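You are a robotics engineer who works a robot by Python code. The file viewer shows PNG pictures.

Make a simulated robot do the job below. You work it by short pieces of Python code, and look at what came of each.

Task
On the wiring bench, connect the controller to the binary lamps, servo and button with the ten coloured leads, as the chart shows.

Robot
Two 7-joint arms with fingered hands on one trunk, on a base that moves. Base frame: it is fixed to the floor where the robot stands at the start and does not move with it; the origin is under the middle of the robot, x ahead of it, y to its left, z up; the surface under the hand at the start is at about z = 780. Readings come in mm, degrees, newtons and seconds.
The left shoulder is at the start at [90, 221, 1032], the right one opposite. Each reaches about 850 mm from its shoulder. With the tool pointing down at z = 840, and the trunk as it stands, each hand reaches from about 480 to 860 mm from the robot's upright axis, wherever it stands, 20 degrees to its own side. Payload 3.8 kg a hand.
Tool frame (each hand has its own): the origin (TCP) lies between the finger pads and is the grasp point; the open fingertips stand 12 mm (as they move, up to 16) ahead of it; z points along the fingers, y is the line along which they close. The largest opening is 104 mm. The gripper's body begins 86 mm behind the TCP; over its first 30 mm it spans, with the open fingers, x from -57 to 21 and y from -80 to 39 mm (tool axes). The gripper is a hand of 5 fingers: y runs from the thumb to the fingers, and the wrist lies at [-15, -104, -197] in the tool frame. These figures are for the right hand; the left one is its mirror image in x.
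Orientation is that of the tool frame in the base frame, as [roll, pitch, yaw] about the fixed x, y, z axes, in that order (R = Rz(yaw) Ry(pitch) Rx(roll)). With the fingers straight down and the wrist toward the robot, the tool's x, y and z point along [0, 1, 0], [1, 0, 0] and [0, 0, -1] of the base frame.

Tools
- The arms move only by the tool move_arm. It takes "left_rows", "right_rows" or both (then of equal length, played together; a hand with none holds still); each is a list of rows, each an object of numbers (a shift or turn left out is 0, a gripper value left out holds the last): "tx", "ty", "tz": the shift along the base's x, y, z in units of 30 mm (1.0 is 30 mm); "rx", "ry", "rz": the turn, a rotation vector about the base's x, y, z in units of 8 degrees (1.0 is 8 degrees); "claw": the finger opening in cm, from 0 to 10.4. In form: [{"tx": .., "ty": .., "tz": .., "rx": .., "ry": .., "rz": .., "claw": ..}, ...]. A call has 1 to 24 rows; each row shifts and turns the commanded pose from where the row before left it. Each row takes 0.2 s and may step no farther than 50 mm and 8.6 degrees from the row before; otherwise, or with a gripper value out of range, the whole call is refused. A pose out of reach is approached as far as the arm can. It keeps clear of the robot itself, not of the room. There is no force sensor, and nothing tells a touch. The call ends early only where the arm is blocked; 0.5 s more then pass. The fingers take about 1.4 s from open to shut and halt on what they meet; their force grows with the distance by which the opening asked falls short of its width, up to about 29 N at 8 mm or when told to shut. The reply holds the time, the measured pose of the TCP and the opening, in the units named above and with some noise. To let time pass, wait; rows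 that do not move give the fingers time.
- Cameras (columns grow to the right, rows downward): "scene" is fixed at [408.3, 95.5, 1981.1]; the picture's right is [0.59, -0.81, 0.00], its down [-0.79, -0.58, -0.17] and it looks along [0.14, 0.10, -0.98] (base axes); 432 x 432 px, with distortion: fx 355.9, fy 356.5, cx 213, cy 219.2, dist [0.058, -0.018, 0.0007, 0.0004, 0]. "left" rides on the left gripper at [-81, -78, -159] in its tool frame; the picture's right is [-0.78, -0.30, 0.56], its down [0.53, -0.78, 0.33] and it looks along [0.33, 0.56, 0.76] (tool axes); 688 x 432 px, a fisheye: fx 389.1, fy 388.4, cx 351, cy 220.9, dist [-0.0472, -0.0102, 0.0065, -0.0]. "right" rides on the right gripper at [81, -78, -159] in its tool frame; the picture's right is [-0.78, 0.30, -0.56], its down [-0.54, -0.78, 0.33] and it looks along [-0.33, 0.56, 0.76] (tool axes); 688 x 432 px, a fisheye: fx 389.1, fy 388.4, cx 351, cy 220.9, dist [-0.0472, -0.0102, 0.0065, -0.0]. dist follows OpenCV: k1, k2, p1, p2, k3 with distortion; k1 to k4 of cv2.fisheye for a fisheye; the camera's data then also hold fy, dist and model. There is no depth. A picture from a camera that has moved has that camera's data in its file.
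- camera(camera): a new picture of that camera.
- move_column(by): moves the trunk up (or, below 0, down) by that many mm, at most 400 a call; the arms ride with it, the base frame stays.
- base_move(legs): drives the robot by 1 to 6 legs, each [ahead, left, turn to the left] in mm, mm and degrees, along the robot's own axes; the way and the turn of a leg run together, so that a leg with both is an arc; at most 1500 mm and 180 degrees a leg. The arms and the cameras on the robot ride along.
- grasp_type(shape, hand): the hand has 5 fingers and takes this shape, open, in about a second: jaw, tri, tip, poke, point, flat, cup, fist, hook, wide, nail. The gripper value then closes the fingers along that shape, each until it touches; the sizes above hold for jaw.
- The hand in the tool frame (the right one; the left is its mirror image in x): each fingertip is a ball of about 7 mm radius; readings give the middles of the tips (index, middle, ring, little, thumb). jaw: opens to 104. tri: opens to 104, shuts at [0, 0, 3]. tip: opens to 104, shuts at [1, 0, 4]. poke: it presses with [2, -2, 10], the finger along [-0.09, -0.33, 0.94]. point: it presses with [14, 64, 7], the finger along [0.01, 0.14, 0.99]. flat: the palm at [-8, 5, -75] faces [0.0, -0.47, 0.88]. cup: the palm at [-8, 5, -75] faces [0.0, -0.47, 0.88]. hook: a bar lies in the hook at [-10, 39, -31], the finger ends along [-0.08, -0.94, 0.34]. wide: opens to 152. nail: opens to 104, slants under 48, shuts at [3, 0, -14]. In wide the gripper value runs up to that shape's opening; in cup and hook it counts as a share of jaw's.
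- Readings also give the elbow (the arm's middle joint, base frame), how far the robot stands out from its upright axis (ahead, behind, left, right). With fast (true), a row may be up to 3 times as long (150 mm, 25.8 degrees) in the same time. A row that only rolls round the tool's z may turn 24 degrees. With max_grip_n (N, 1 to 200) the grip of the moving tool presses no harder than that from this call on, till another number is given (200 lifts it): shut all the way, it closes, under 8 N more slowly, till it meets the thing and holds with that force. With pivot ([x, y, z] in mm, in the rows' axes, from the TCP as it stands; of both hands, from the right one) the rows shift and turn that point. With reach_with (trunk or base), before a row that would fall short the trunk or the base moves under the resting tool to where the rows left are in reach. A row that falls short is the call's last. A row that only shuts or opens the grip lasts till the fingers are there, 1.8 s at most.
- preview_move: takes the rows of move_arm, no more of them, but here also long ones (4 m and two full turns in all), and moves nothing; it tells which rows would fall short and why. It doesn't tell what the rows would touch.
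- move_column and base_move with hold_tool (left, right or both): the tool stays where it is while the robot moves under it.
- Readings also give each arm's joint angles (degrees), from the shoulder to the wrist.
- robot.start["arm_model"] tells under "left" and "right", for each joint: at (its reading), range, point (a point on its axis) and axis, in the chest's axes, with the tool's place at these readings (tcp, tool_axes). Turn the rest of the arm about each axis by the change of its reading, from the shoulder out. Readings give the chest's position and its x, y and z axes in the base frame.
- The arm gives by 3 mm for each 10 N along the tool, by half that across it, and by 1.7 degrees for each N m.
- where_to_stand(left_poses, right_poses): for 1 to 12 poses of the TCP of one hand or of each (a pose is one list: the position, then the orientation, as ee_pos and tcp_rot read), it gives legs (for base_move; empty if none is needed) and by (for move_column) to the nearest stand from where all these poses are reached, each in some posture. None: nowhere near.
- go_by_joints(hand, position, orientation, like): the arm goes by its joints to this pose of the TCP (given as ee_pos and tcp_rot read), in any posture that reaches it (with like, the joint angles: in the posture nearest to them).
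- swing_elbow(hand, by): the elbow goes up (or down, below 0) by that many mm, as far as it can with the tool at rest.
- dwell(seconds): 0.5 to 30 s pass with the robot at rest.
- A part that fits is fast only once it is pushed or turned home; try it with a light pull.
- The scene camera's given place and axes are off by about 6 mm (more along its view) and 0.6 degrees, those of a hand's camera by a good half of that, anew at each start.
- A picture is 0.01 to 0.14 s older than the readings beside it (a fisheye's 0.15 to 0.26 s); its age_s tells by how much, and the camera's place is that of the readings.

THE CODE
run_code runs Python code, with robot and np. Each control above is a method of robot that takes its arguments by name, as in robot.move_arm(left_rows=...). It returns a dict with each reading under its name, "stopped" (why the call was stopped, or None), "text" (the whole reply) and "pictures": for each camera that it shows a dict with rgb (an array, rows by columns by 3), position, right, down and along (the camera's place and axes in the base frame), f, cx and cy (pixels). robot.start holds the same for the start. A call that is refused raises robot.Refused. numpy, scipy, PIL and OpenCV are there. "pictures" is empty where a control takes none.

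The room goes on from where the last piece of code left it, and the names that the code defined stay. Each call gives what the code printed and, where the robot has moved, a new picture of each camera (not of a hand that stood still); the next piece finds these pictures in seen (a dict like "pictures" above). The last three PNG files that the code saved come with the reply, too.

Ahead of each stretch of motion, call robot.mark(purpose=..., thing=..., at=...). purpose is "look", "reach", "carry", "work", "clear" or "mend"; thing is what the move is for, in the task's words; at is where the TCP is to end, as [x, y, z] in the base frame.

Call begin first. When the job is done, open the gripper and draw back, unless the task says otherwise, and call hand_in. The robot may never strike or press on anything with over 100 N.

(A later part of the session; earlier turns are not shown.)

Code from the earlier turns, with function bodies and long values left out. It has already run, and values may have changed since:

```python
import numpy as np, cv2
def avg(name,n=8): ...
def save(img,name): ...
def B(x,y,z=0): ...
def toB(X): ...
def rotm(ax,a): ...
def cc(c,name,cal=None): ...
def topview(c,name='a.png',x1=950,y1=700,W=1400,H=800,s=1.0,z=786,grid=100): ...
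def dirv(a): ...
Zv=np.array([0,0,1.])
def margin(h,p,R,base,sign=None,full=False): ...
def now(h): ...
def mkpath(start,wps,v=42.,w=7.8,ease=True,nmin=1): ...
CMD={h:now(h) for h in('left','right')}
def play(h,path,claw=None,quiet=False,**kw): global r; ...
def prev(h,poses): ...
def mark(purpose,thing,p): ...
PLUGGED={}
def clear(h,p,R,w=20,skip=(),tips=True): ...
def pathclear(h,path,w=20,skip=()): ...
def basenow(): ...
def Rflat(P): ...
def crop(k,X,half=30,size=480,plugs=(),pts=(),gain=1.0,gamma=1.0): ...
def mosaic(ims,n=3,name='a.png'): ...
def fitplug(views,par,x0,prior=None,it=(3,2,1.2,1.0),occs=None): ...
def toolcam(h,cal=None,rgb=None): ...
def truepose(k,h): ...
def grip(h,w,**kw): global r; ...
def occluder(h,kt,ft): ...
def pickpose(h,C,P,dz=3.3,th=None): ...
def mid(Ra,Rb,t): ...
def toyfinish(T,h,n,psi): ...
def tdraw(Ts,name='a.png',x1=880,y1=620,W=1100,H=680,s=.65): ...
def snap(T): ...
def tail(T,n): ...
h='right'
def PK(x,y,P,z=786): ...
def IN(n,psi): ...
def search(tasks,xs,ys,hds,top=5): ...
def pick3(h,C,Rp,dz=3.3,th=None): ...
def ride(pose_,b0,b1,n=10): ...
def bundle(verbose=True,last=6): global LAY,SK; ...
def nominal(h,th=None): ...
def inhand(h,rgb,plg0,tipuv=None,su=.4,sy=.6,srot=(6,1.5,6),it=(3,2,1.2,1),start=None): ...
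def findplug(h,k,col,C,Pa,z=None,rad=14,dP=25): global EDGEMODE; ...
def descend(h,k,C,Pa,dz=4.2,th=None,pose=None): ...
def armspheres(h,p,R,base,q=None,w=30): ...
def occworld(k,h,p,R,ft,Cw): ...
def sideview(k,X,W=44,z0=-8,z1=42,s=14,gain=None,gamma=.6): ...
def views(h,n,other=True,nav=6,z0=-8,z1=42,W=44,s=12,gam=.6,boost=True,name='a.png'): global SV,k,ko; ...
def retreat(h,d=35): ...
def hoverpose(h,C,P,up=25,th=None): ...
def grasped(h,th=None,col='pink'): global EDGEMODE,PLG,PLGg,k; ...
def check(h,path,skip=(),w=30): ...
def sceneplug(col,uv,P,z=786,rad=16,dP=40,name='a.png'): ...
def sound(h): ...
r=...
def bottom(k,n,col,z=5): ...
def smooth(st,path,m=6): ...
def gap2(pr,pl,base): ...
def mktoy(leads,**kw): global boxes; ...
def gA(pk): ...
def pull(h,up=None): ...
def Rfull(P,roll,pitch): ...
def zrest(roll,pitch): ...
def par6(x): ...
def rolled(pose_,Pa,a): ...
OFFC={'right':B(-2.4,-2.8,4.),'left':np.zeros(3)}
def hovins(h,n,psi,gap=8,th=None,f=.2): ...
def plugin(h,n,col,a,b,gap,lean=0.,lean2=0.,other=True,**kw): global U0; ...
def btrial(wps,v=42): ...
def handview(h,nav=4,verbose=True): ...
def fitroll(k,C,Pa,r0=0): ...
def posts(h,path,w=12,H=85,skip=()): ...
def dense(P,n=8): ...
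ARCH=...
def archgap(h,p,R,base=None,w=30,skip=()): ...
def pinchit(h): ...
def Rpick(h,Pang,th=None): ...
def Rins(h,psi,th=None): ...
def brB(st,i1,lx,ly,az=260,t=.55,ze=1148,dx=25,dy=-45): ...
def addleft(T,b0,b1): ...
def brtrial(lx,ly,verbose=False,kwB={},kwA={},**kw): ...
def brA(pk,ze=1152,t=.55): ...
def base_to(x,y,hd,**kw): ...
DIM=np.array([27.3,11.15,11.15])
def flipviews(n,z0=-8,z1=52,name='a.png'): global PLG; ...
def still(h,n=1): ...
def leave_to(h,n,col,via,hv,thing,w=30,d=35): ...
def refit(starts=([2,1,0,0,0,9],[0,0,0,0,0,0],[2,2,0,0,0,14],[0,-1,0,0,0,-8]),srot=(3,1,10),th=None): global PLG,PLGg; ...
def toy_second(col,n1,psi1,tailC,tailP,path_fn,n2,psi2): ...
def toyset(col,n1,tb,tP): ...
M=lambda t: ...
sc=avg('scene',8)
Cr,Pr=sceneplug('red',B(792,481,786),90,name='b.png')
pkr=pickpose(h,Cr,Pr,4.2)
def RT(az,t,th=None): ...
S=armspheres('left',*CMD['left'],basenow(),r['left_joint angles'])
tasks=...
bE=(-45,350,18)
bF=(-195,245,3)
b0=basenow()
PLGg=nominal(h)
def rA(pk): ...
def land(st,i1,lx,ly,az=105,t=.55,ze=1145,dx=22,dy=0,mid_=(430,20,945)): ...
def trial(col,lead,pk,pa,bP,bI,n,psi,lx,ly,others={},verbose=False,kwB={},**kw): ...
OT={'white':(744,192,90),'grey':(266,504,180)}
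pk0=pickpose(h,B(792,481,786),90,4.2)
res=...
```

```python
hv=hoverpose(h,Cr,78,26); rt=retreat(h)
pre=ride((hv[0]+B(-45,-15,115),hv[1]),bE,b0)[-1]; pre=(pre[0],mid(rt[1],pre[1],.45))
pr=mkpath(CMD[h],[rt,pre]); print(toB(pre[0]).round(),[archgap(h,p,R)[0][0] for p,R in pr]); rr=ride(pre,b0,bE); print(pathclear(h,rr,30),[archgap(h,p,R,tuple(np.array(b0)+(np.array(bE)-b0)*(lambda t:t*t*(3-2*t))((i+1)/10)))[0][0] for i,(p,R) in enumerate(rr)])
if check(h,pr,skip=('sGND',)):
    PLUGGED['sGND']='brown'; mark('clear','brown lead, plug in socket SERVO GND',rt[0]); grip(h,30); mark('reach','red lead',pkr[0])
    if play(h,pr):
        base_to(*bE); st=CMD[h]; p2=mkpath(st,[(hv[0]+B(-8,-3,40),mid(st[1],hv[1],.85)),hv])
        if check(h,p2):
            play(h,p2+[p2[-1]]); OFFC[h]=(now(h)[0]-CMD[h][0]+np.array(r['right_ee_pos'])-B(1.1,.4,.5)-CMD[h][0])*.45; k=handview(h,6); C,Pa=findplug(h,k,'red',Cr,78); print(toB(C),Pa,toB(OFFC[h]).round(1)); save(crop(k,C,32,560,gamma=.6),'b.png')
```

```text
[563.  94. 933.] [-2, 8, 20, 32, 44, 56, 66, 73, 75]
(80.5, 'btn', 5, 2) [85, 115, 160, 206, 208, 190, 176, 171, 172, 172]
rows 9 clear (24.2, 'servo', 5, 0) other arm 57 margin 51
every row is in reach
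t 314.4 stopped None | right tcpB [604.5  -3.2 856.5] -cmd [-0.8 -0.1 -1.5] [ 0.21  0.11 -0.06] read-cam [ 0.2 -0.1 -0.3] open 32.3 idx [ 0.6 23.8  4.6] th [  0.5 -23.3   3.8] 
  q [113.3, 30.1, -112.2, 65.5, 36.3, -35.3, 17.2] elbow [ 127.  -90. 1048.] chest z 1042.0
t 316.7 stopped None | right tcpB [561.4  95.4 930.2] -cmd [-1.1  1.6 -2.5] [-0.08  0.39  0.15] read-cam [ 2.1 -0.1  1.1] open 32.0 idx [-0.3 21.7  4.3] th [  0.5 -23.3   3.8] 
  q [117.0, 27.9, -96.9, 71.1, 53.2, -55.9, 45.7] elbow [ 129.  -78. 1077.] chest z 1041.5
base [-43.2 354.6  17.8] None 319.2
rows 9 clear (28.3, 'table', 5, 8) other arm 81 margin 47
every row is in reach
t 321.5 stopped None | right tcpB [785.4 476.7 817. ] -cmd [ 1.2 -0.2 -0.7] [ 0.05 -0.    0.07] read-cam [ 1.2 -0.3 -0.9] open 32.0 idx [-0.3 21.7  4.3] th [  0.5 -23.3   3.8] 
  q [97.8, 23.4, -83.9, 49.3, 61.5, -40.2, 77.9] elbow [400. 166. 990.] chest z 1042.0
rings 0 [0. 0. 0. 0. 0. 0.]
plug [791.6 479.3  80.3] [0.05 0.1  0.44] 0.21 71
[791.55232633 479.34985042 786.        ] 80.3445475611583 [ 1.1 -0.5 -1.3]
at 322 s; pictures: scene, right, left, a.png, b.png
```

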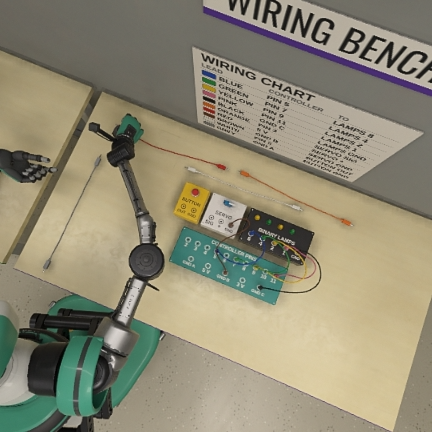

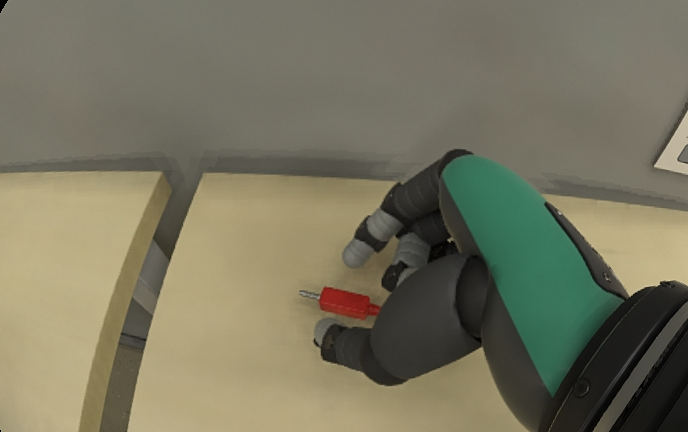

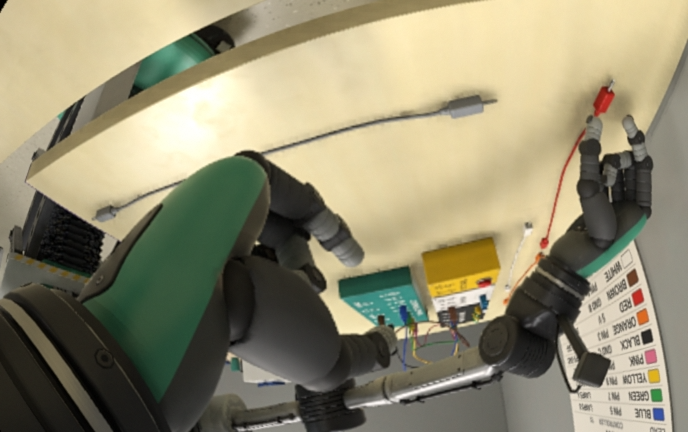

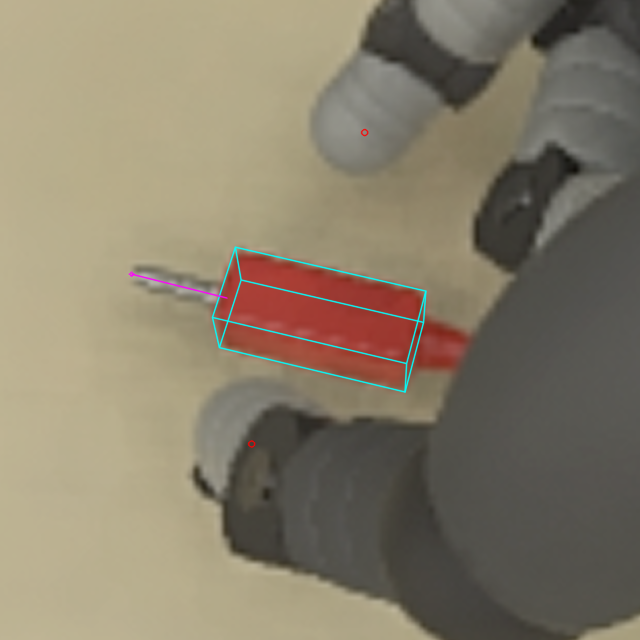

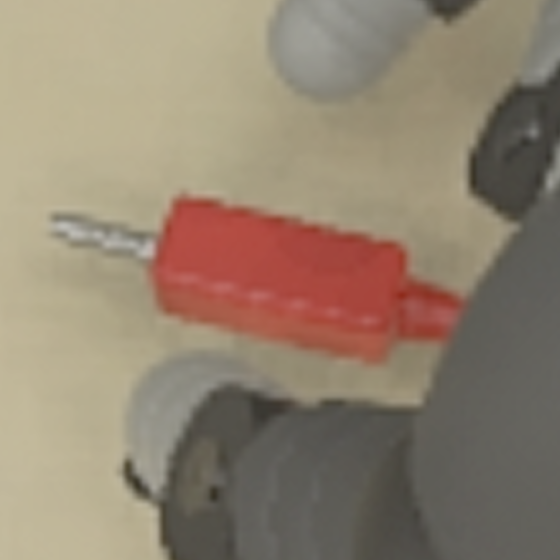

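```python
descend(h,k,C,Pa+1.2,dz=4.0); pinchit(h); grasped(h,None,'red'); sound(h)
```

```text
t 322.7 stopped None | right tcpB [790.6 474.4 792.5] -cmd [ 0.5  0.3 -0.2] [0.04 0.1  0.21] read-cam [ 0.7  0.1 -1. ] open 32.0 idx [-0.3 21.7  4.3] th [  0.5 -23.3   3.8] 
  q [95.0, 21.0, -81.6, 42.3, 67.7, -36.2, 66.1] elbow [395. 178. 977.] chest z 1042.0
t 323.9 stopped None | right tcpB [790.4 474.  792.8] -cmd [ 0.3 -0.1  0.1] [0.05 0.12 0.16] read-cam [ 0.6  0.2 -1.2] open 7.5 idx [ 1.7 11.2  4.1] th [  1.1 -13.2   4.3] 
  q [95.0, 21.0, -81.6, 42.4, 67.7, -36.2, 66.1] elbow [395. 178. 977.] chest z 1042.0
rings 0 [0. 0. 0. 0. 0. 0.]
inhand [-0.5  0.1  0.   0.8 -0.1 -0.3] res 0.12 34
plug [790.9 478.9 786.4] tips z 789.8 789.3
sound True [ 0.6 24.4 -0.2]
at 324 s; pictures: scene, right, a.png
```

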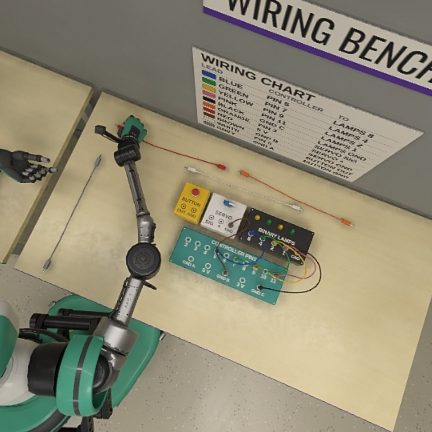

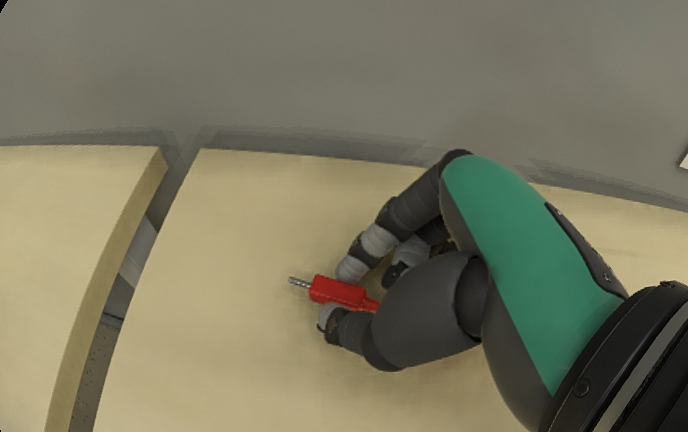

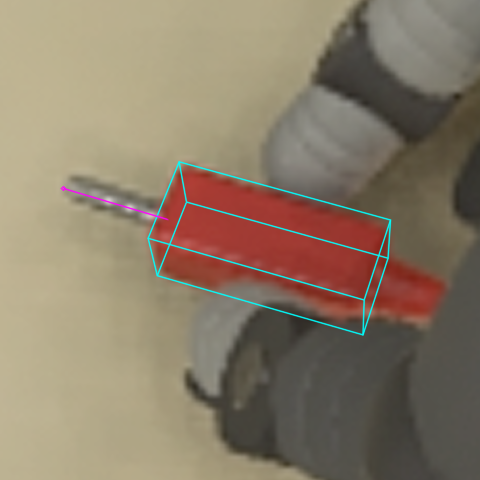

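```python
def pinchit(h):
    grip(h,0,max_grip_n=20); ft=np.array(r[h+'_fingertips'])
    if ft[0][1]-ft[4][1]>23: grip(h,0,max_grip_n=20)
grip(h,0,max_grip_n=20); grasped(h,None,'red')
def rA(pk):
    a=mkpath(pk,[(pk[0]+B(0,-5,50),pk[1]),(B(748,455,1000),RT(85,.3)),(B(685,445,1110),RT(92,.5)),(B(485,440,1152),RT(115,.55))],v=44,ease=False)
    return [(pk[0]+Zv*12,pk[1])]+a[:8]+smooth(a[7],a[8:],5)
if sound(h) and abs(inhand.x[5])<6 and abs(inhand.x[1])<2:
    pa=rA(CMD[h]); i1=hovins(h,'s+',128,9)
    if check(h,pa[2:],w=12):
        mark('carry','red lead, plug to SERVO +',i1[0])
        if play(h,pa,quiet=True):
            base_to(*bF); i1=hovins(h,'s+',128,9); pb=land(CMD[h],i1,268,135,az=120)
            o=prev(h,pb[::-2][::-1])
            if 'every row' in o['text'] and play(h,pb+[pb[-1]]): OFFC[h]=(now(h)[0]-CMD[h][0])*.7; views(h,'s+')
```

```text
t 324.7 stopped None | right tcpB [790.6 474.2 792.1] -cmd [ 0.6  0.  -0.6] [0.01 0.1  0.15] read-cam [ 0.7  0.1 -1.1] open 8.1 idx [0.8 9.6 3.8] th [  1.1 -11.9   2.2] 
  q [95.0, 21.0, -81.6, 42.3, 67.6, -36.2, 66.1] elbow [395. 178. 977.] chest z 1041.9
rings 0 [0. 0. 0. 0. 0. 0.]
inhand [-0.3  0.2  0.   2.9  0.   1.8] res 0.12 31
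plug [791.1 479.2 786.1] tips z 789.2 790.6
sound True [-0.3 21.5  1.6]
rows 16 clear (53.9, 'wall', 3, 0) other arm 173 margin 18
every row is in reach
base [-204.2  241.1    3.1] None 331.1
every row is in reach
t 337.5 stopped None | right tcpB [604.7  33.  878.4] -cmd [ 1.2 -0.4  0.3] [-0.19 -0.14  0.23] read-cam [ 1.6 -0.3  0.8] open 6.2 idx [0.8 8.9 4.3] th [  2.2 -11.9   4. ] 
  q [112.4, 35.7, -102.7, 75.6, 35.9, -51.9, 11.3] elbow [ 169. -112. 1048.] chest z 1039.4
rings 7 [ 0.53  0.37 -0.07  0.06  0.2  -0.11]
rings 7 [-0.92  0.19  1.17 -0.1  -0.04 -0.1 ]
right dirs [array([-0.49, -0.87]), array([-0.98, -0.19])] true-cmd [ 1.2 -0.2  1.6]
at 338 s; pictures: scene, right, left, a.png
```

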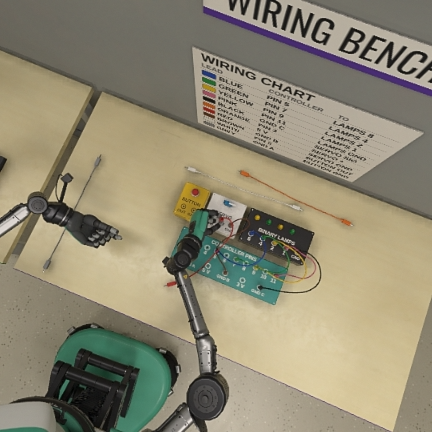

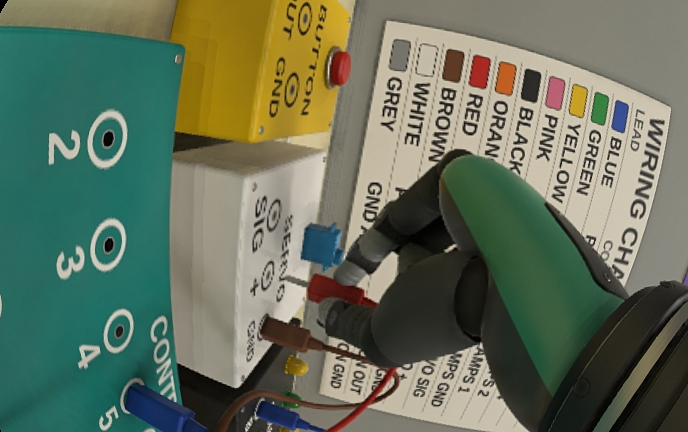

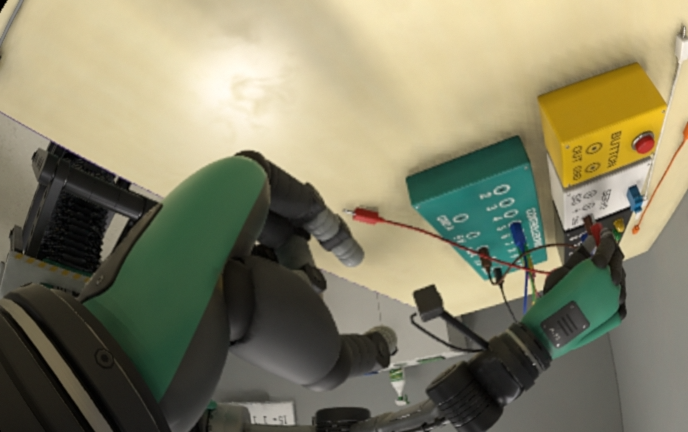

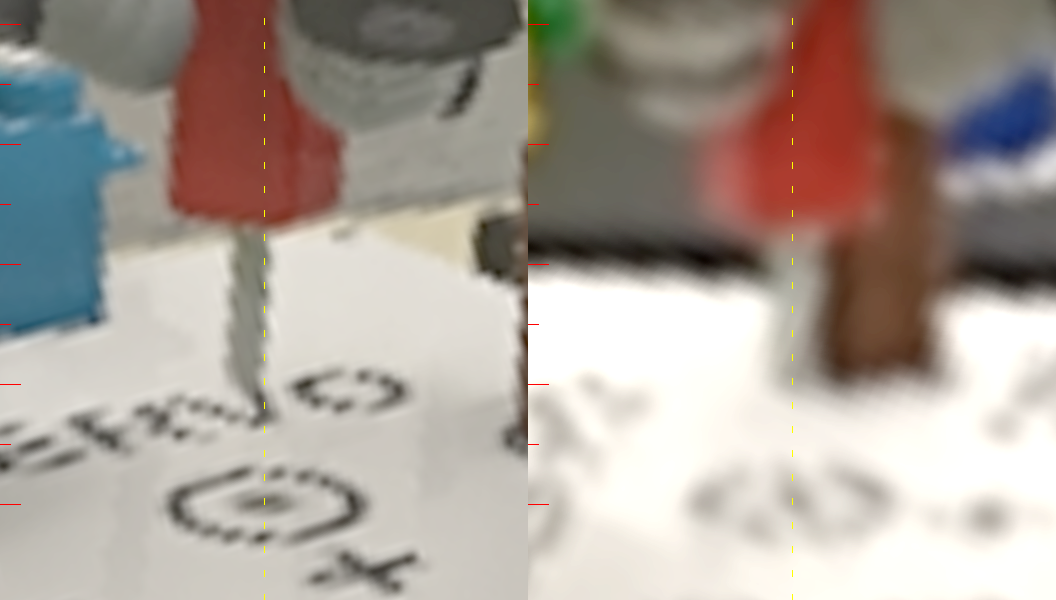

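```python
ok=plugin(h,'s+','red',-1.7,.4,9.9,1.0,-.2); print('seated',ok)
C,Pa=sceneplug('red',(171,284),135,name='a.png')
```

```text
t 339.1 stopped None | right tcpB [604.5  30.8 863.2] -cmd [ 0.1 -0.1 -0.7] [-0.23 -0.2   0.24] read-cam [0.9 1.  1.3] open 5.8 idx [0.8 8.9 4.3] th [  2.1 -12.3   2.7] 
  q [110.9, 35.8, -102.8, 75.4, 34.2, -51.2, 12.6] elbow [ 171. -110. 1040.] chest z 1039.5
rings 6 [ 1.52 -0.1  -0.79  0.05  0.24 -0.08]
rings 7 [-1.92 -0.02  1.06 -0.05 -0.08 -0.05]
right dirs [array([-0.48, -0.88]), array([-0.98, -0.19])] true-cmd [0.4 0.7 2. ]
after entry, lower edge 11.0
t 342.6 stopped None | right tcpB [604.   30.8 852.6] -cmd [1.3 2.  9.4] [-0.18 -0.87  0.35] read-cam [1.3 1.2 0.9] open 7.3 idx [0.8 8.9 4.3] th [  0.5 -11.3   1.5] 
  q [109.1, 35.8, -102.6, 75.3, 31.5, -50.4, 14.6] elbow [ 170. -111. 1034.] chest z 1039.8
rings 7 [ 3.47 -0.97 -1.69  0.12  0.48  0.04]
right dirs [array([-0.48, -0.88])] true-cmd [1.1 3.5 9.5]
lower edge -0.5
t 346.4 stopped None | right tcpB [604.4  30.  855.9] -cmd [ 1.1 -1.  -0.1] [-0.33 -0.08  0.19] read-cam [ 2.9  1.6 -0.7] open 7.3 idx [1.9 9.5 3.9] th [  4.7 -11.6   3.4] 
  q [110.0, 35.4, -103.4, 74.8, 33.3, -50.4, 13.7] elbow [ 167. -111. 1040.] chest z 1041.8
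rings 6 [ 0.06 -0.18  0.37  0.13  0.08 -0.07]
right dirs [array([-0.48, -0.88])] true-cmd [ 1.6 -0.1  0.2]
lower edge pressed / pulled -0.5 -0.2
seated True
scene plug [363. 118. 786.] 145.0
at 346 s; pictures: scene, right, c.png, b.png, a.png
```

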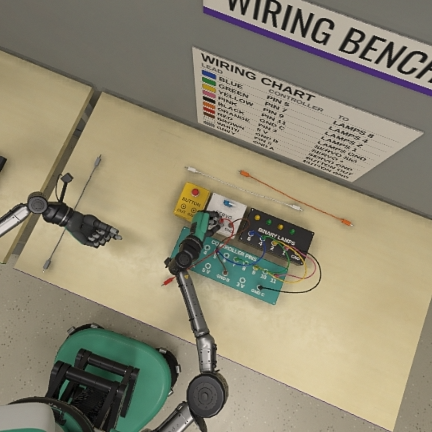

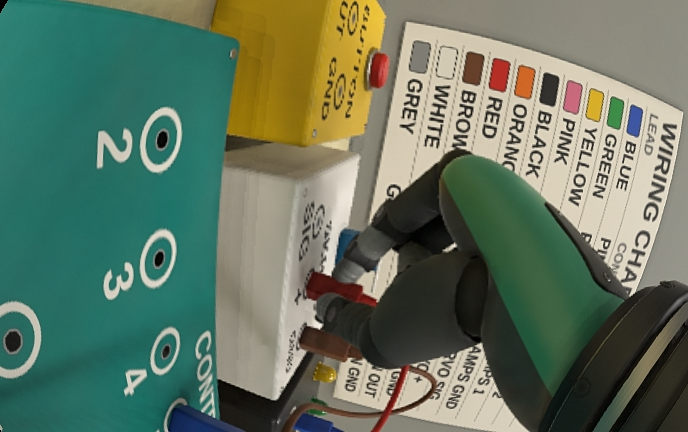

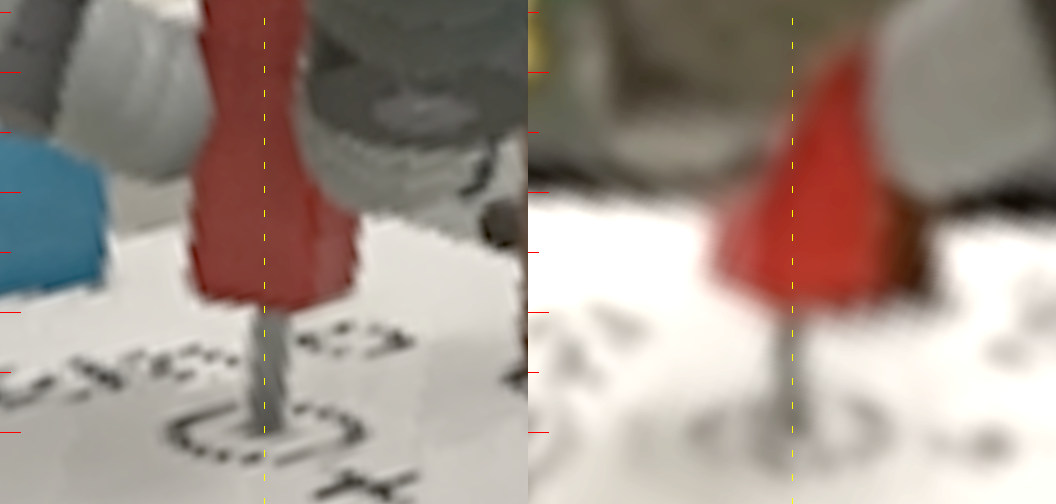

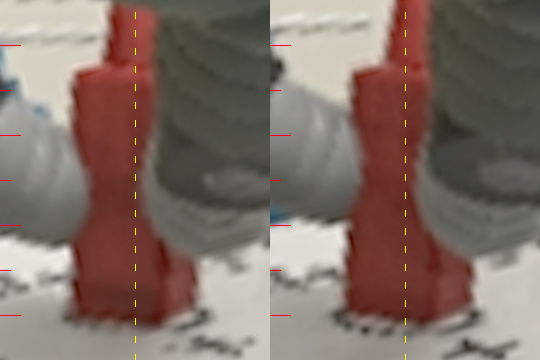

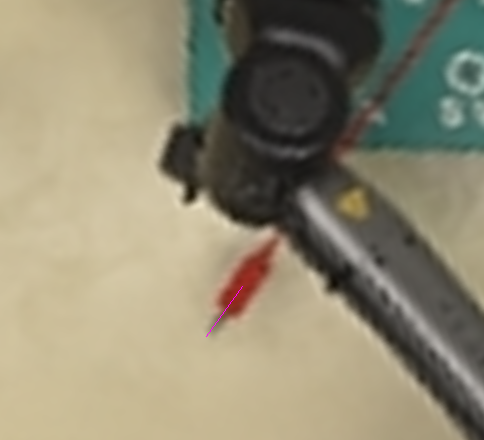

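```python
ko=handview('left',10); save(crop(ko,C,60,640,plugs=[(C,Rflat(Pa))],gamma=.9),'a.png')
for th in(0,8,15,22,36):
    print(th,[clear(h,*pickpose(h,B(x,y,786),P,4.2,th),30)[0:2] for x,y,P in((363,118,145),(342,122,142))])
k=handview(h,8); save(np.hstack([sideview(k,SK[n],34,-6,40,10,gamma=.55)[0] for n in('s+','sGND')]),'b.png'); print(bottom(k,'s+','red'),bottom(k,'sGND','brown'))
```

```text
rings 7 [-1.73  0.01  0.97 -0.06 -0.09 -0.04]
0 [[(2.8, 'table', 0), (10.0, 'ctrl', 15)], [(2.8, 'table', 0), (26.8, 'ctrl', 15)]]
8 [[(2.3, 'ctrl', 15), (2.7, 'table', 5)], [(2.7, 'table', 5), (20.6, 'ctrl', 15)]]
15 [[(-4.5, 'ctrl', 15), (2.6, 'table', 5)], [(2.6, 'table', 5), (16.5, 'ctrl', 15)]]
22 [[(-7.7, 'ctrl', 15), (2.6, 'table', 5)], [(2.6, 'table', 5), (14.0, 'ctrl', 15)]]
36 [[(-10.6, 'ctrl', 15), (2.5, 'table', 5)], [(-0.9, 'ctrl', 17), (2.5, 'table', 5)]]
rings 6 [ 0.06 -0.18  0.36  0.13  0.08 -0.07]
-0.2 0.0
at 346 s; pictures: a.png, b.png
```

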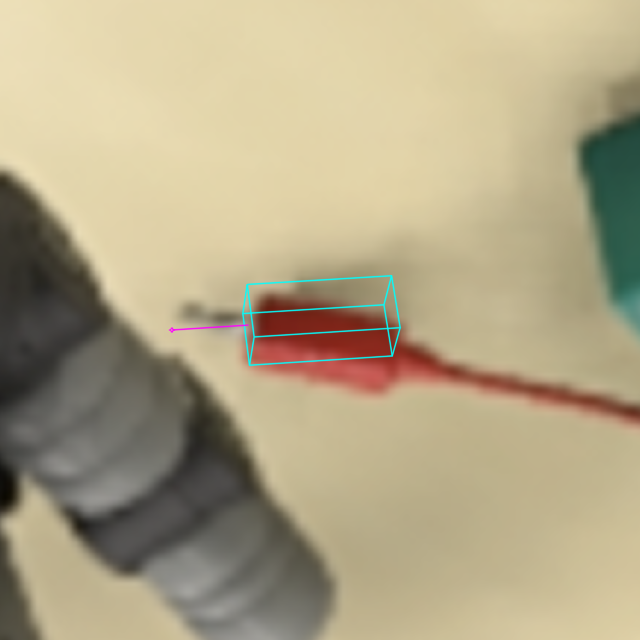

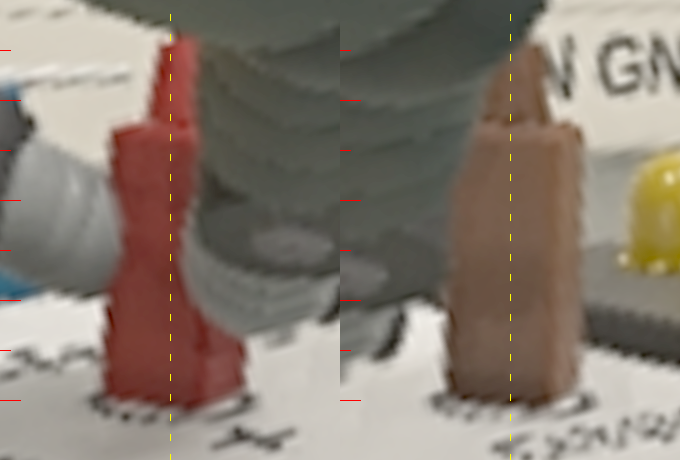

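```python
ks=cc(avg('scene',8),'scene'); EDGEMODE='chroma'
def Rpit(P,pitch,roll=0):
    a=dirv(P)*np.cos(np.radians(pitch))-Zv*np.sin(np.radians(pitch)); s=np.cross(Zv,dirv(P)); return np.array([a,s,np.cross(a,s)]).T@rotm([1,0,0],np.radians(roll))
def zpit(pitch): t=np.radians(pitch); return 780+max(26.1*np.sin(t)+1.9,13.5*np.sin(t)+5.7*np.cos(t),6.)
def parp(x): return B(x[0],x[1],zpit(x[3])),Rpit(x[2],x[3],x[4]),DIM
ims=[]
for r0 in(0,35):
    x,sd,e,n=fitplug([ko,ks],parp,[363,118,147,20,r0],it=(3,2,1.2,1),occs=[None,None]); print(x.round(1),sd.round(1),round(e,2),n); P_=parp(x)
    ims+=[crop(ko,P_[0],40,450,plugs=[P_[:2]],gamma=.9),crop(ks,P_[0],40,450,plugs=[P_[:2]],gamma=.9)]
    for th in(36,30,26): ps=pick3(h,P_[0],Rpit(x[2],x[3]),3,th); print('  ',th,clear(h,*ps,30)[:2],archgap(h,*ps),posts(h,[ps],30),int(margin(h,*ps,basenow(),-1)))
mosaic(ims,2)
```

```text
[363.1 116.7 150.   21.  -11.2] [0.4 0.5 2.5 0.8 1.8] 0.16 45
   36 [(-0.0, 'ctrl', 15), (7.7, 'table', 5)] [(78, 'brown', 22), (98, 'blue', 22)] (68.5, 'GB', 22, 0) 53
   30 [(6.0, 'ctrl', 15), (7.8, 'table', 5)] [(94, 'brown', 22), (111, 'blue', 21)] (84.5, 'GB', 22, 0) 47
   26 [(7.9, 'table', 5), (9.9, 'ctrl', 15)] [(103, 'brown', 21), (120, 'blue', 21)] (95.2, 'GB', 22, 0) 44
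[362.  116.  146.4  18.7  45.7] [0.5 0.6 2.6 0.9 2.1] 0.13 45
   36 [(-2.6, 'ctrl', 15), (6.6, 'table', 5)] [(75, 'brown', 22), (97, 'blue', 22)] (65.4, 'GB', 22, 0) 52
   30 [(3.3, 'ctrl', 15), (6.7, 'table', 5)] [(91, 'brown', 22), (109, 'blue', 21)] (81.7, 'GB', 22, 0) 47
   26 [(6.7, 'table', 5), (7.3, 'ctrl', 15)] [(100, 'brown', 21), (117, 'blue', 17)] (92.5, 'GB', 22, 0) 44
at 346 s; pictures: a.png
```

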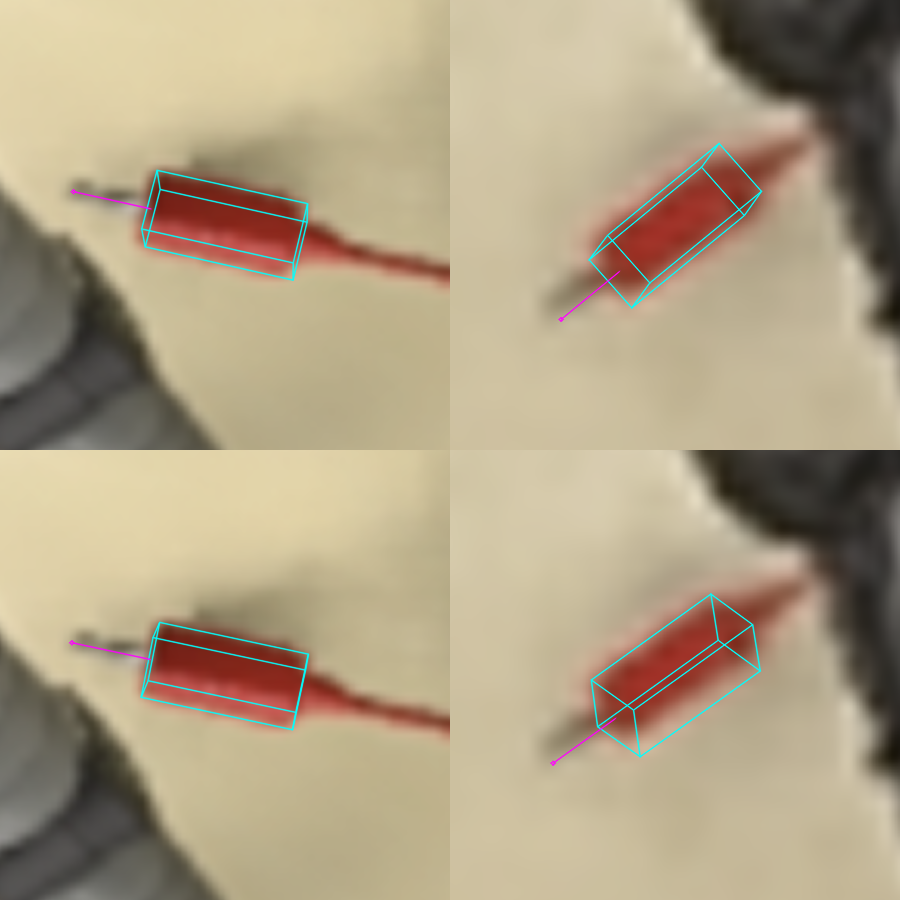

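```python
thr=29; xp=np.array([362.5,116.5,148,20,-11]); P_=parp(xp); p,R=pick3(h,P_[0],Rpit(xp[2],xp[3]),3,thr); hv=(p+Zv*26-R[:,1]*7-OFFC[h],R)
ARCH['red']=dense([[606,30,870],[600,15,905],[570,0,925],[530,10,915],[490,35,885],[450,62,845],[410,88,815]])
if leave_to(h,'s+','red',[(B(480,130,925),.25),(B(385,130,880),.75)],hv,'red lead, free plug'):
    k=handview(h,6); ko=handview('left',8); ft=np.array(r[h+'_fingertips']); pt,Rt=truepose(k,h); ims=[]
    for r0 in(-11,35):
        x,sd,e,n=fitplug([k,ko],parp,[*xp[:4],r0],it=(3,2,1.2,1),occs=[occluder(h,toolcam(h),ft),occworld(ko,h,pt,Rt,ft,P_[0])]); print(x.round(1),sd.round(1),round(e,2),n); Q_=parp(x)
        ims+=[crop(k,Q_[0],32,450,plugs=[Q_[:2]],gamma=.7),crop(ko,Q_[0],40,450,plugs=[Q_[:2]],gamma=.9)]
    ims+=[crop(k,Q_[0],32,450,gamma=.7),crop(ko,Q_[0],40,450,gamma=.9)]; mosaic(ims,2)
```

```text
arches [17, 40, 49, 66, 79, 81, 80, 75, 69, 60, 39, 30]
rows 12 clear (25.2, 'servo', 0, 0) other arm 85 margin 39
every row is in reach
t 348.0 stopped None | right tcpB [604.3  29.2 856.3] -cmd [ 1.  -1.8  0.3] [-0.15 -0.24  0.17] read-cam [2.2 1.3 0.2] open 31.5 idx [ 0.2 22.1  4.1] th [  1.5 -22.9   3.5] 
  q [109.9, 35.4, -103.4, 74.8, 33.2, -50.4, 13.8] elbow [ 167. -111. 1040.] chest z 1041.9
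t 351.2 stopped None | right tcpB [364.4 108.6 823.1] -cmd [ 3.4 -0.8  0.1] [-0.06 -0.25  0.17] read-cam [ 1.  -0.1  0.6] open 31.6 idx [ 0.2 22.1  4.1] th [ -0.5 -22.8   3.5] 
  q [101.3, 60.4, -85.8, 100.7, 106.4, -56.7, -17.8] elbow [  90. -204. 1014.] chest z 1041.7
rings 2 [ 0.05 -1.15 -0.36  0.15  0.1   0.  ]
rings 8 [-1.51  0.2   0.97 -0.06 -0.14 -0.05]
[362.8 117.2 142.8  20.3   0.6] [0.1 0.1 0.4 0.3 0.9] 0.21 110
[362.7 117.5 143.   20.1  42.5] [0.1 0.1 0.4 0.3 0.9] 0.17 107
at 351 s; pictures: scene, right, a.png
```

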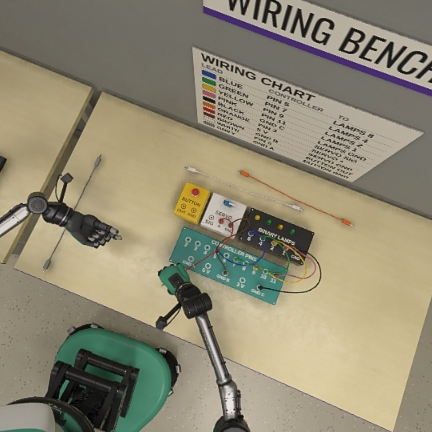

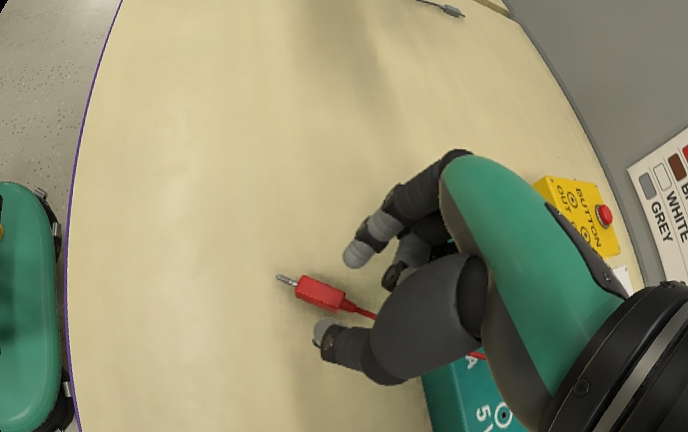

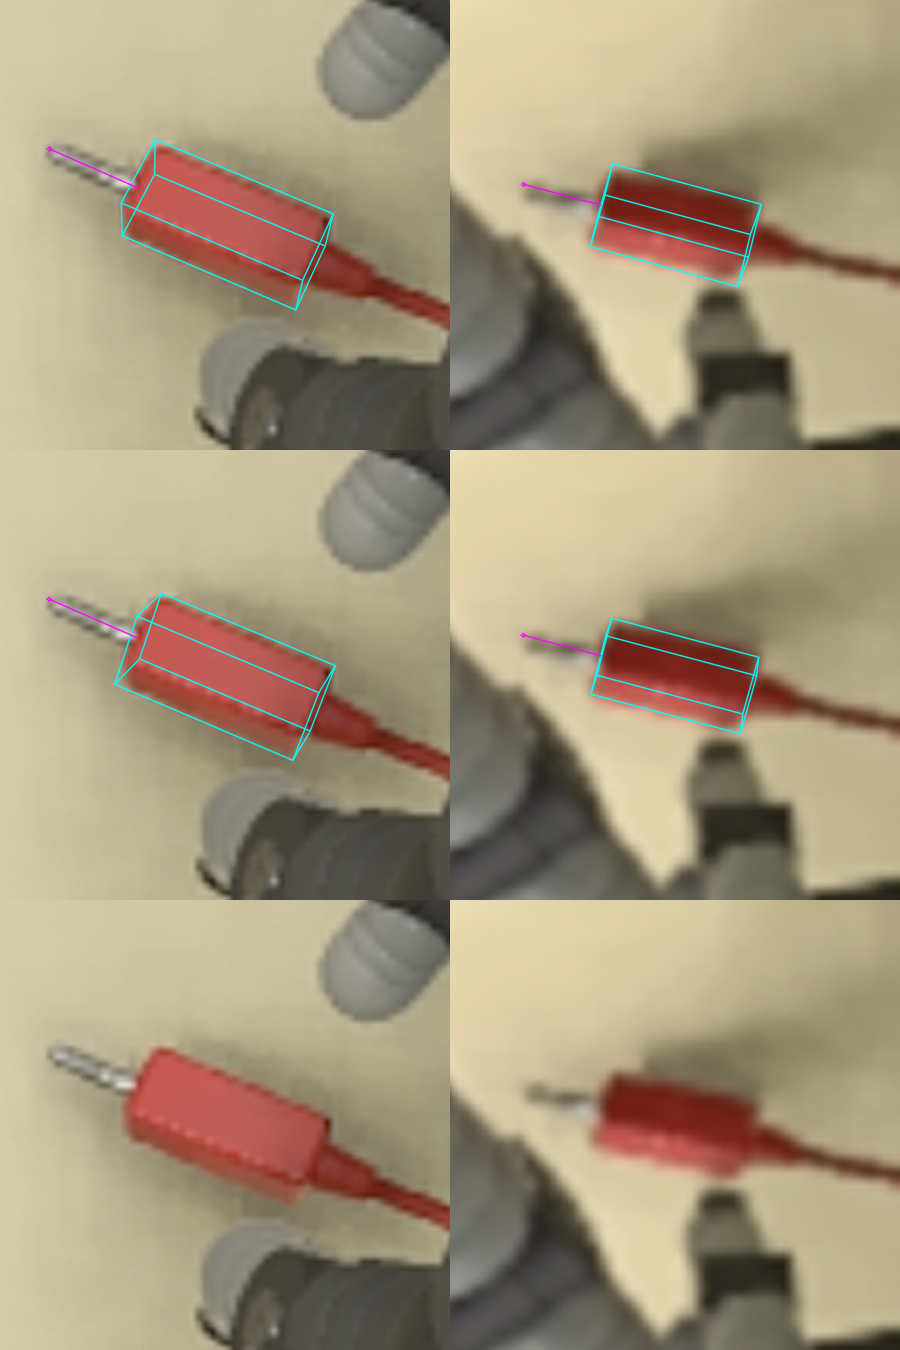

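```python
x=np.array([362.8,117.2,142.8,20.3,0]); Q_=parp(x); ps=pick3(h,Q_[0],Rpit(x[2]+1,x[3]),2.8,thr); print(clear(h,*ps,30),toB(truepose(k,h)[0]).round(1))
descend(h,k,Q_[0],x[2],pose=ps); pinchit(h); grasped(h,thr,'red'); sound(h)
```

```text
[(6.2, 'ctrl', 15), (7.3, 'table', 5), (105.6, 'plugGB', 21)] [363.4 110.3 824.3]
t 352.6 stopped None | right tcpB [364.2 114.3 796.7] -cmd [ 0.7 -0.4  0.6] [ 0.13 -0.12  0.13] read-cam [ 3.1  0.8 -0.2] open 31.6 idx [ 0.2 22.1  4.1] th [ -0.5 -22.8   3.5] 
  q [99.1, 60.3, -87.4, 102.0, 101.4, -52.0, -11.9] elbow [  89. -204. 1008.] chest z 1041.7
t 354.4 stopped None | right tcpB [364.2 114.4 796.7] -cmd [ 0.8 -0.3  0.6] [ 0.13 -0.12  0.12] read-cam [ 3.1  0.8 -0.2] open 6.5 idx [0.8 8.9 3.7] th [  0.4 -10.6   2.2] 
  q [99.1, 60.3, -87.4, 102.0, 101.4, -52.0, -11.9] elbow [  89. -204. 1008.] chest z 1041.7
rings 3 [ 0.88 -0.73  0.6   0.25  0.03  0.02]
inhand [-0.3 -0.2  0.   8.   0.   4. ] res 0.1 31
plug [363.2 117.3 789.6] tips z 793.4 794.8
sound True [ 0.4 19.5  1.5]
at 354 s; pictures: scene, right, a.png
```

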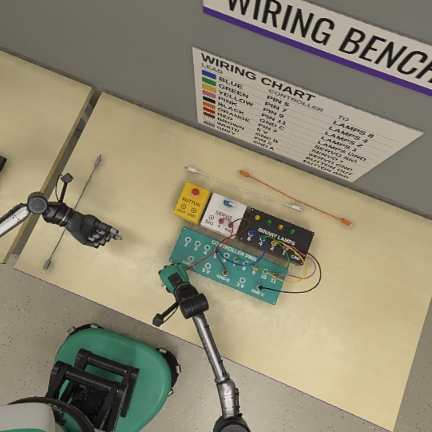

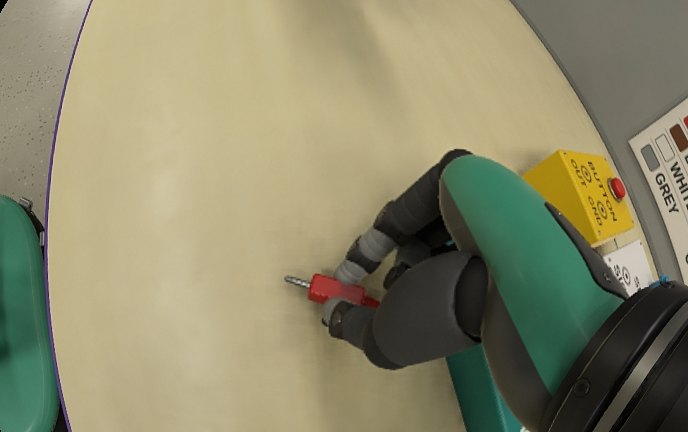

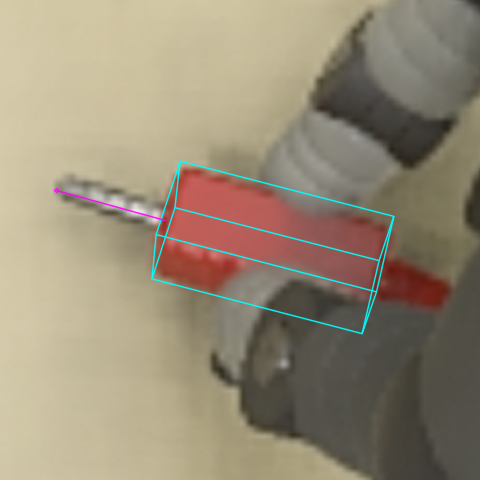

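```python
PLGg=(PLGg[0]+PLGg[1][:,2]*1.1,PLGg[1]); OFFC[h]=B(1.3,0,1)
i2=hovins(h,'5V',150,9,thr,f=.3); st=CMD[h]; M=lambda t:mid(st[1],i2[1],t)
path=mkpath(st,[(st[0]+B(-2,0,42),M(.1)),(i2[0]+B(-35,38,22),M(.8)),i2]); print(posts(h,path),[archgap(h,p,R,skip=('red',))[0][0] for p,R in path],clear(h,SK['5V']+Zv*17,i2[1],12))
if check(h,path[1:],w=12):
    mark('carry','red lead, plug to 5 V',i2[0]); play(h,path+[path[-1]]); views(h,'5V')
```

```text
(41.6, 'GB', 5, 10) [111, 121, 129, 127, 123, 117, 105, 87, 66, 39, 31] [(7.9, 'ctrl', 0), (33.5, 'plugGB', 5), (33.6, 'plug5', 0)]
rows 10 clear (32.1, 'ctrl', 0, 9) other arm 137 margin 21
every row is in reach
t 357.1 stopped None | right tcpB [455.3  15.  857.2] -cmd [ 2.4 -1.2  0.2] [-0.47  0.    0.15] read-cam [1.1 1.1 1.2] open 5.9 idx [0.8 8.9 3.7] th [  0.4 -10.6   2.2] 
  q [100.4, 71.0, -95.1, 120.5, 16.5, -42.7, 6.8] elbow [  42. -234. 1016.] chest z 1043.9
rings 2 [ 1.14 -0.89  0.09  0.03  0.05  0.26]
rings 7 [-1.49 -0.    1.4   0.   -0.1  -0.14]
right dirs [array([-0.13, -0.99]), array([-0.99,  0.14])] true-cmd [1.9 0.7 1.4]
at 357 s; pictures: scene, right, a.png
```

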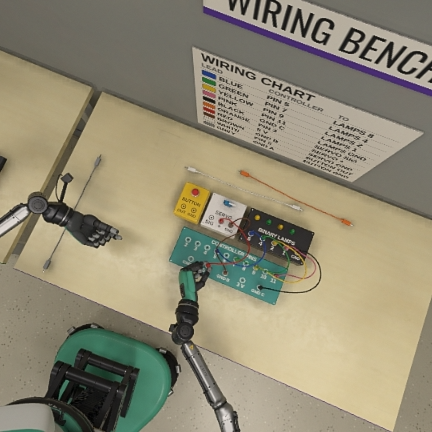

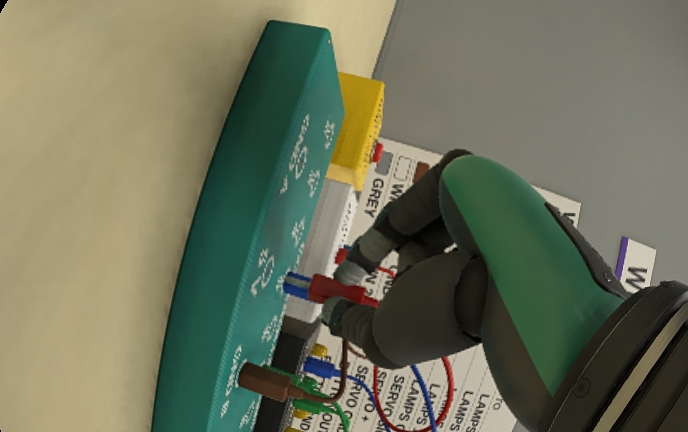

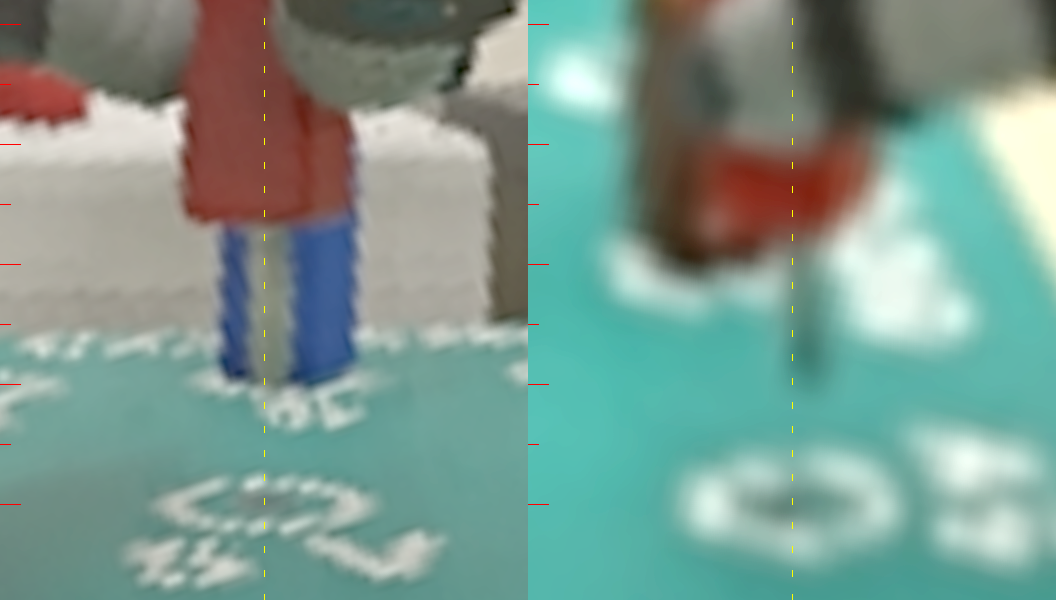

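```python
ok=plugin(h,'5V','red',.65,1.6,9.7,-.7,-1.9); print('seated',ok)
```

```text
t 358.4 stopped None | right tcpB [454.9  15.4 844.4] -cmd [ 0.3 -1.3  1.3] [-0.4  -0.01  0.12] read-cam [ 2.2  1.4 -0.2] open 5.9 idx [0.8 8.9 3.7] th [  0.4 -10.6   2.2] 
  q [98.3, 70.3, -95.2, 119.7, 13.3, -42.2, 8.9] elbow [  41. -233. 1010.] chest z 1043.9
rings 0 [0. 0. 0. 0. 0. 0.]
rings 7 [-1.18 -0.    1.05 -0.07 -0.18 -0.05]
right dirs [array([-0.12, -0.99]), array([-0.99,  0.14])] true-cmd [ 0.8 -0.7  1.1]
after entry, lower edge 9.7
t 361.9 stopped None | right tcpB [454.8  15.8 831.4] -cmd [3.4 3.1 7.7] [-0.01 -0.75  0.37] read-cam [-0.3 -0.1  0.3] open 5.8 idx [ 0.8 10.3  4.6] th [ -0.7 -11.9   2.2] 
  q [95.4, 70.5, -94.9, 119.3, 8.7, -41.0, 12.1] elbow [  41. -232. 1005.] chest z 1042.8
rings 0 [0. 0. 0. 0. 0. 0.]
right dirs [array([-0.11, -0.99])] true-cmd [2.3 1.5 4.4]
lower edge -0.5
t 362.6 stopped None | right tcpB [453.6  15.9 832.9] -cmd [1.5 1.1 1.4] [-0.   -0.14  0.23] read-cam [ 0.1 -0.2  0.2] open 5.8 idx [ 0.8 10.3  4.6] th [  1.7 -11.3   2.1] 
  q [96.1, 70.5, -94.7, 119.5, 10.6, -41.4, 10.8] elbow [  43. -232. 1009.] chest z 1042.4
rings 0 [0. 0. 0. 0. 0. 0.]
right dirs [array([-0.12, -0.99])] true-cmd [1.4 0.6 1.2]
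lower edge pressed / pulled -0.5 -1.6
seated True
at 363 s; pictures: scene, right, c.png, b.png
```

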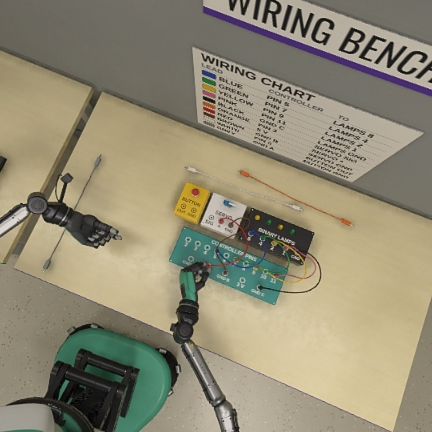

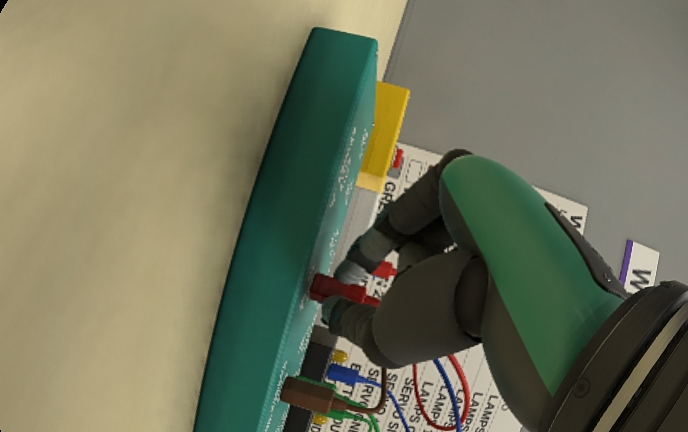

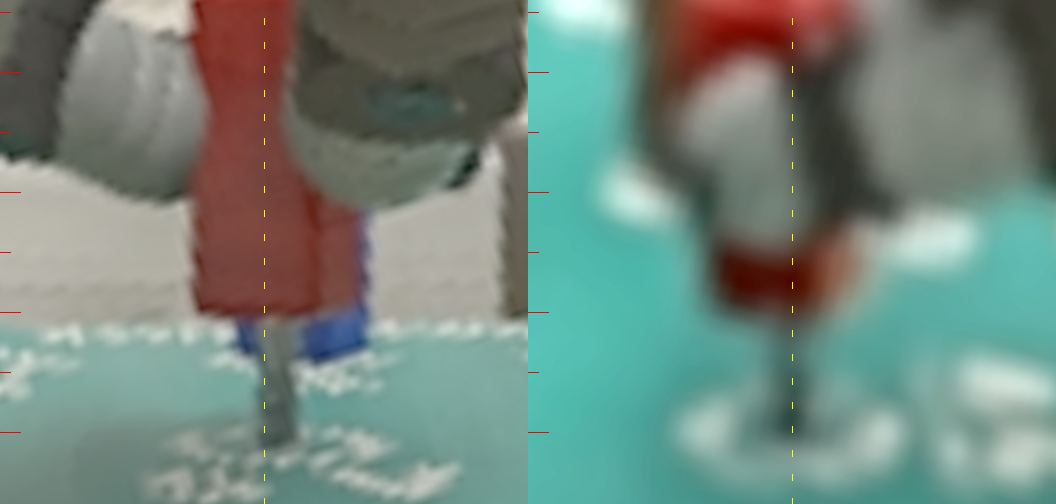

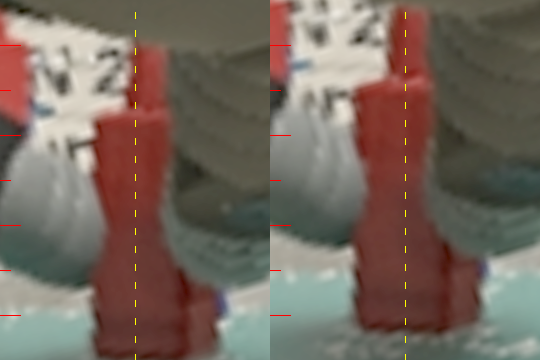

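```python
ko=handview('left',10); a0=sideview(ko,SK['5V'],30,-8,40,9,gamma=.8)[0]; k=handview(h,6); b0_=sideview(k,SK['5V'],30,-8,40,9,gamma=.6)[0]
p,R=CMD[h]; play(h,[(p+Zv*2.5,R),(p+Zv*4.5,R),(p+Zv*4.5,R)])
ko=handview('left',10); k=handview(h,6)
save(np.hstack([a0,sideview(ko,SK['5V'],30,-8,40,9,gamma=.8)[0],b0_,sideview(k,SK['5V'],30,-8,40,9,gamma=.6)[0],sideview(k,SK['GB'],30,-8,40,9,gamma=.6)[0]]),'a.png')
save(cv2.resize(k['rgb'][250:430,250:400],None,fx=5,fy=5,interpolation=cv2.INTER_CUBIC),'b.png')
```

```text
rings 7 [-1.71  0.39  1.18 -0.03 -0.12 -0.07]
rings 0 [0. 0. 0. 0. 0. 0.]
t 363.4 stopped None | right tcpB [453.7  14.4 835. ] -cmd [ 1.6 -0.4 -1. ] [0.02 0.37 0.2 ] read-cam [ 1.2  0.3 -0.8] open 5.8 idx [ 0.8 10.3  4.6] th [  2.4 -10.9   2.7] 
  q [96.4, 70.7, -94.6, 119.7, 11.8, -41.6, 10.0] elbow [  43. -236. 1010.] chest z 1043.8
rings 7 [-0.79 -0.12  0.58 -0.14 -0.17 -0.09]
rings 0 [0. 0. 0. 0. 0. 0.]
at 363 s; pictures: scene, a.png, b.png
```

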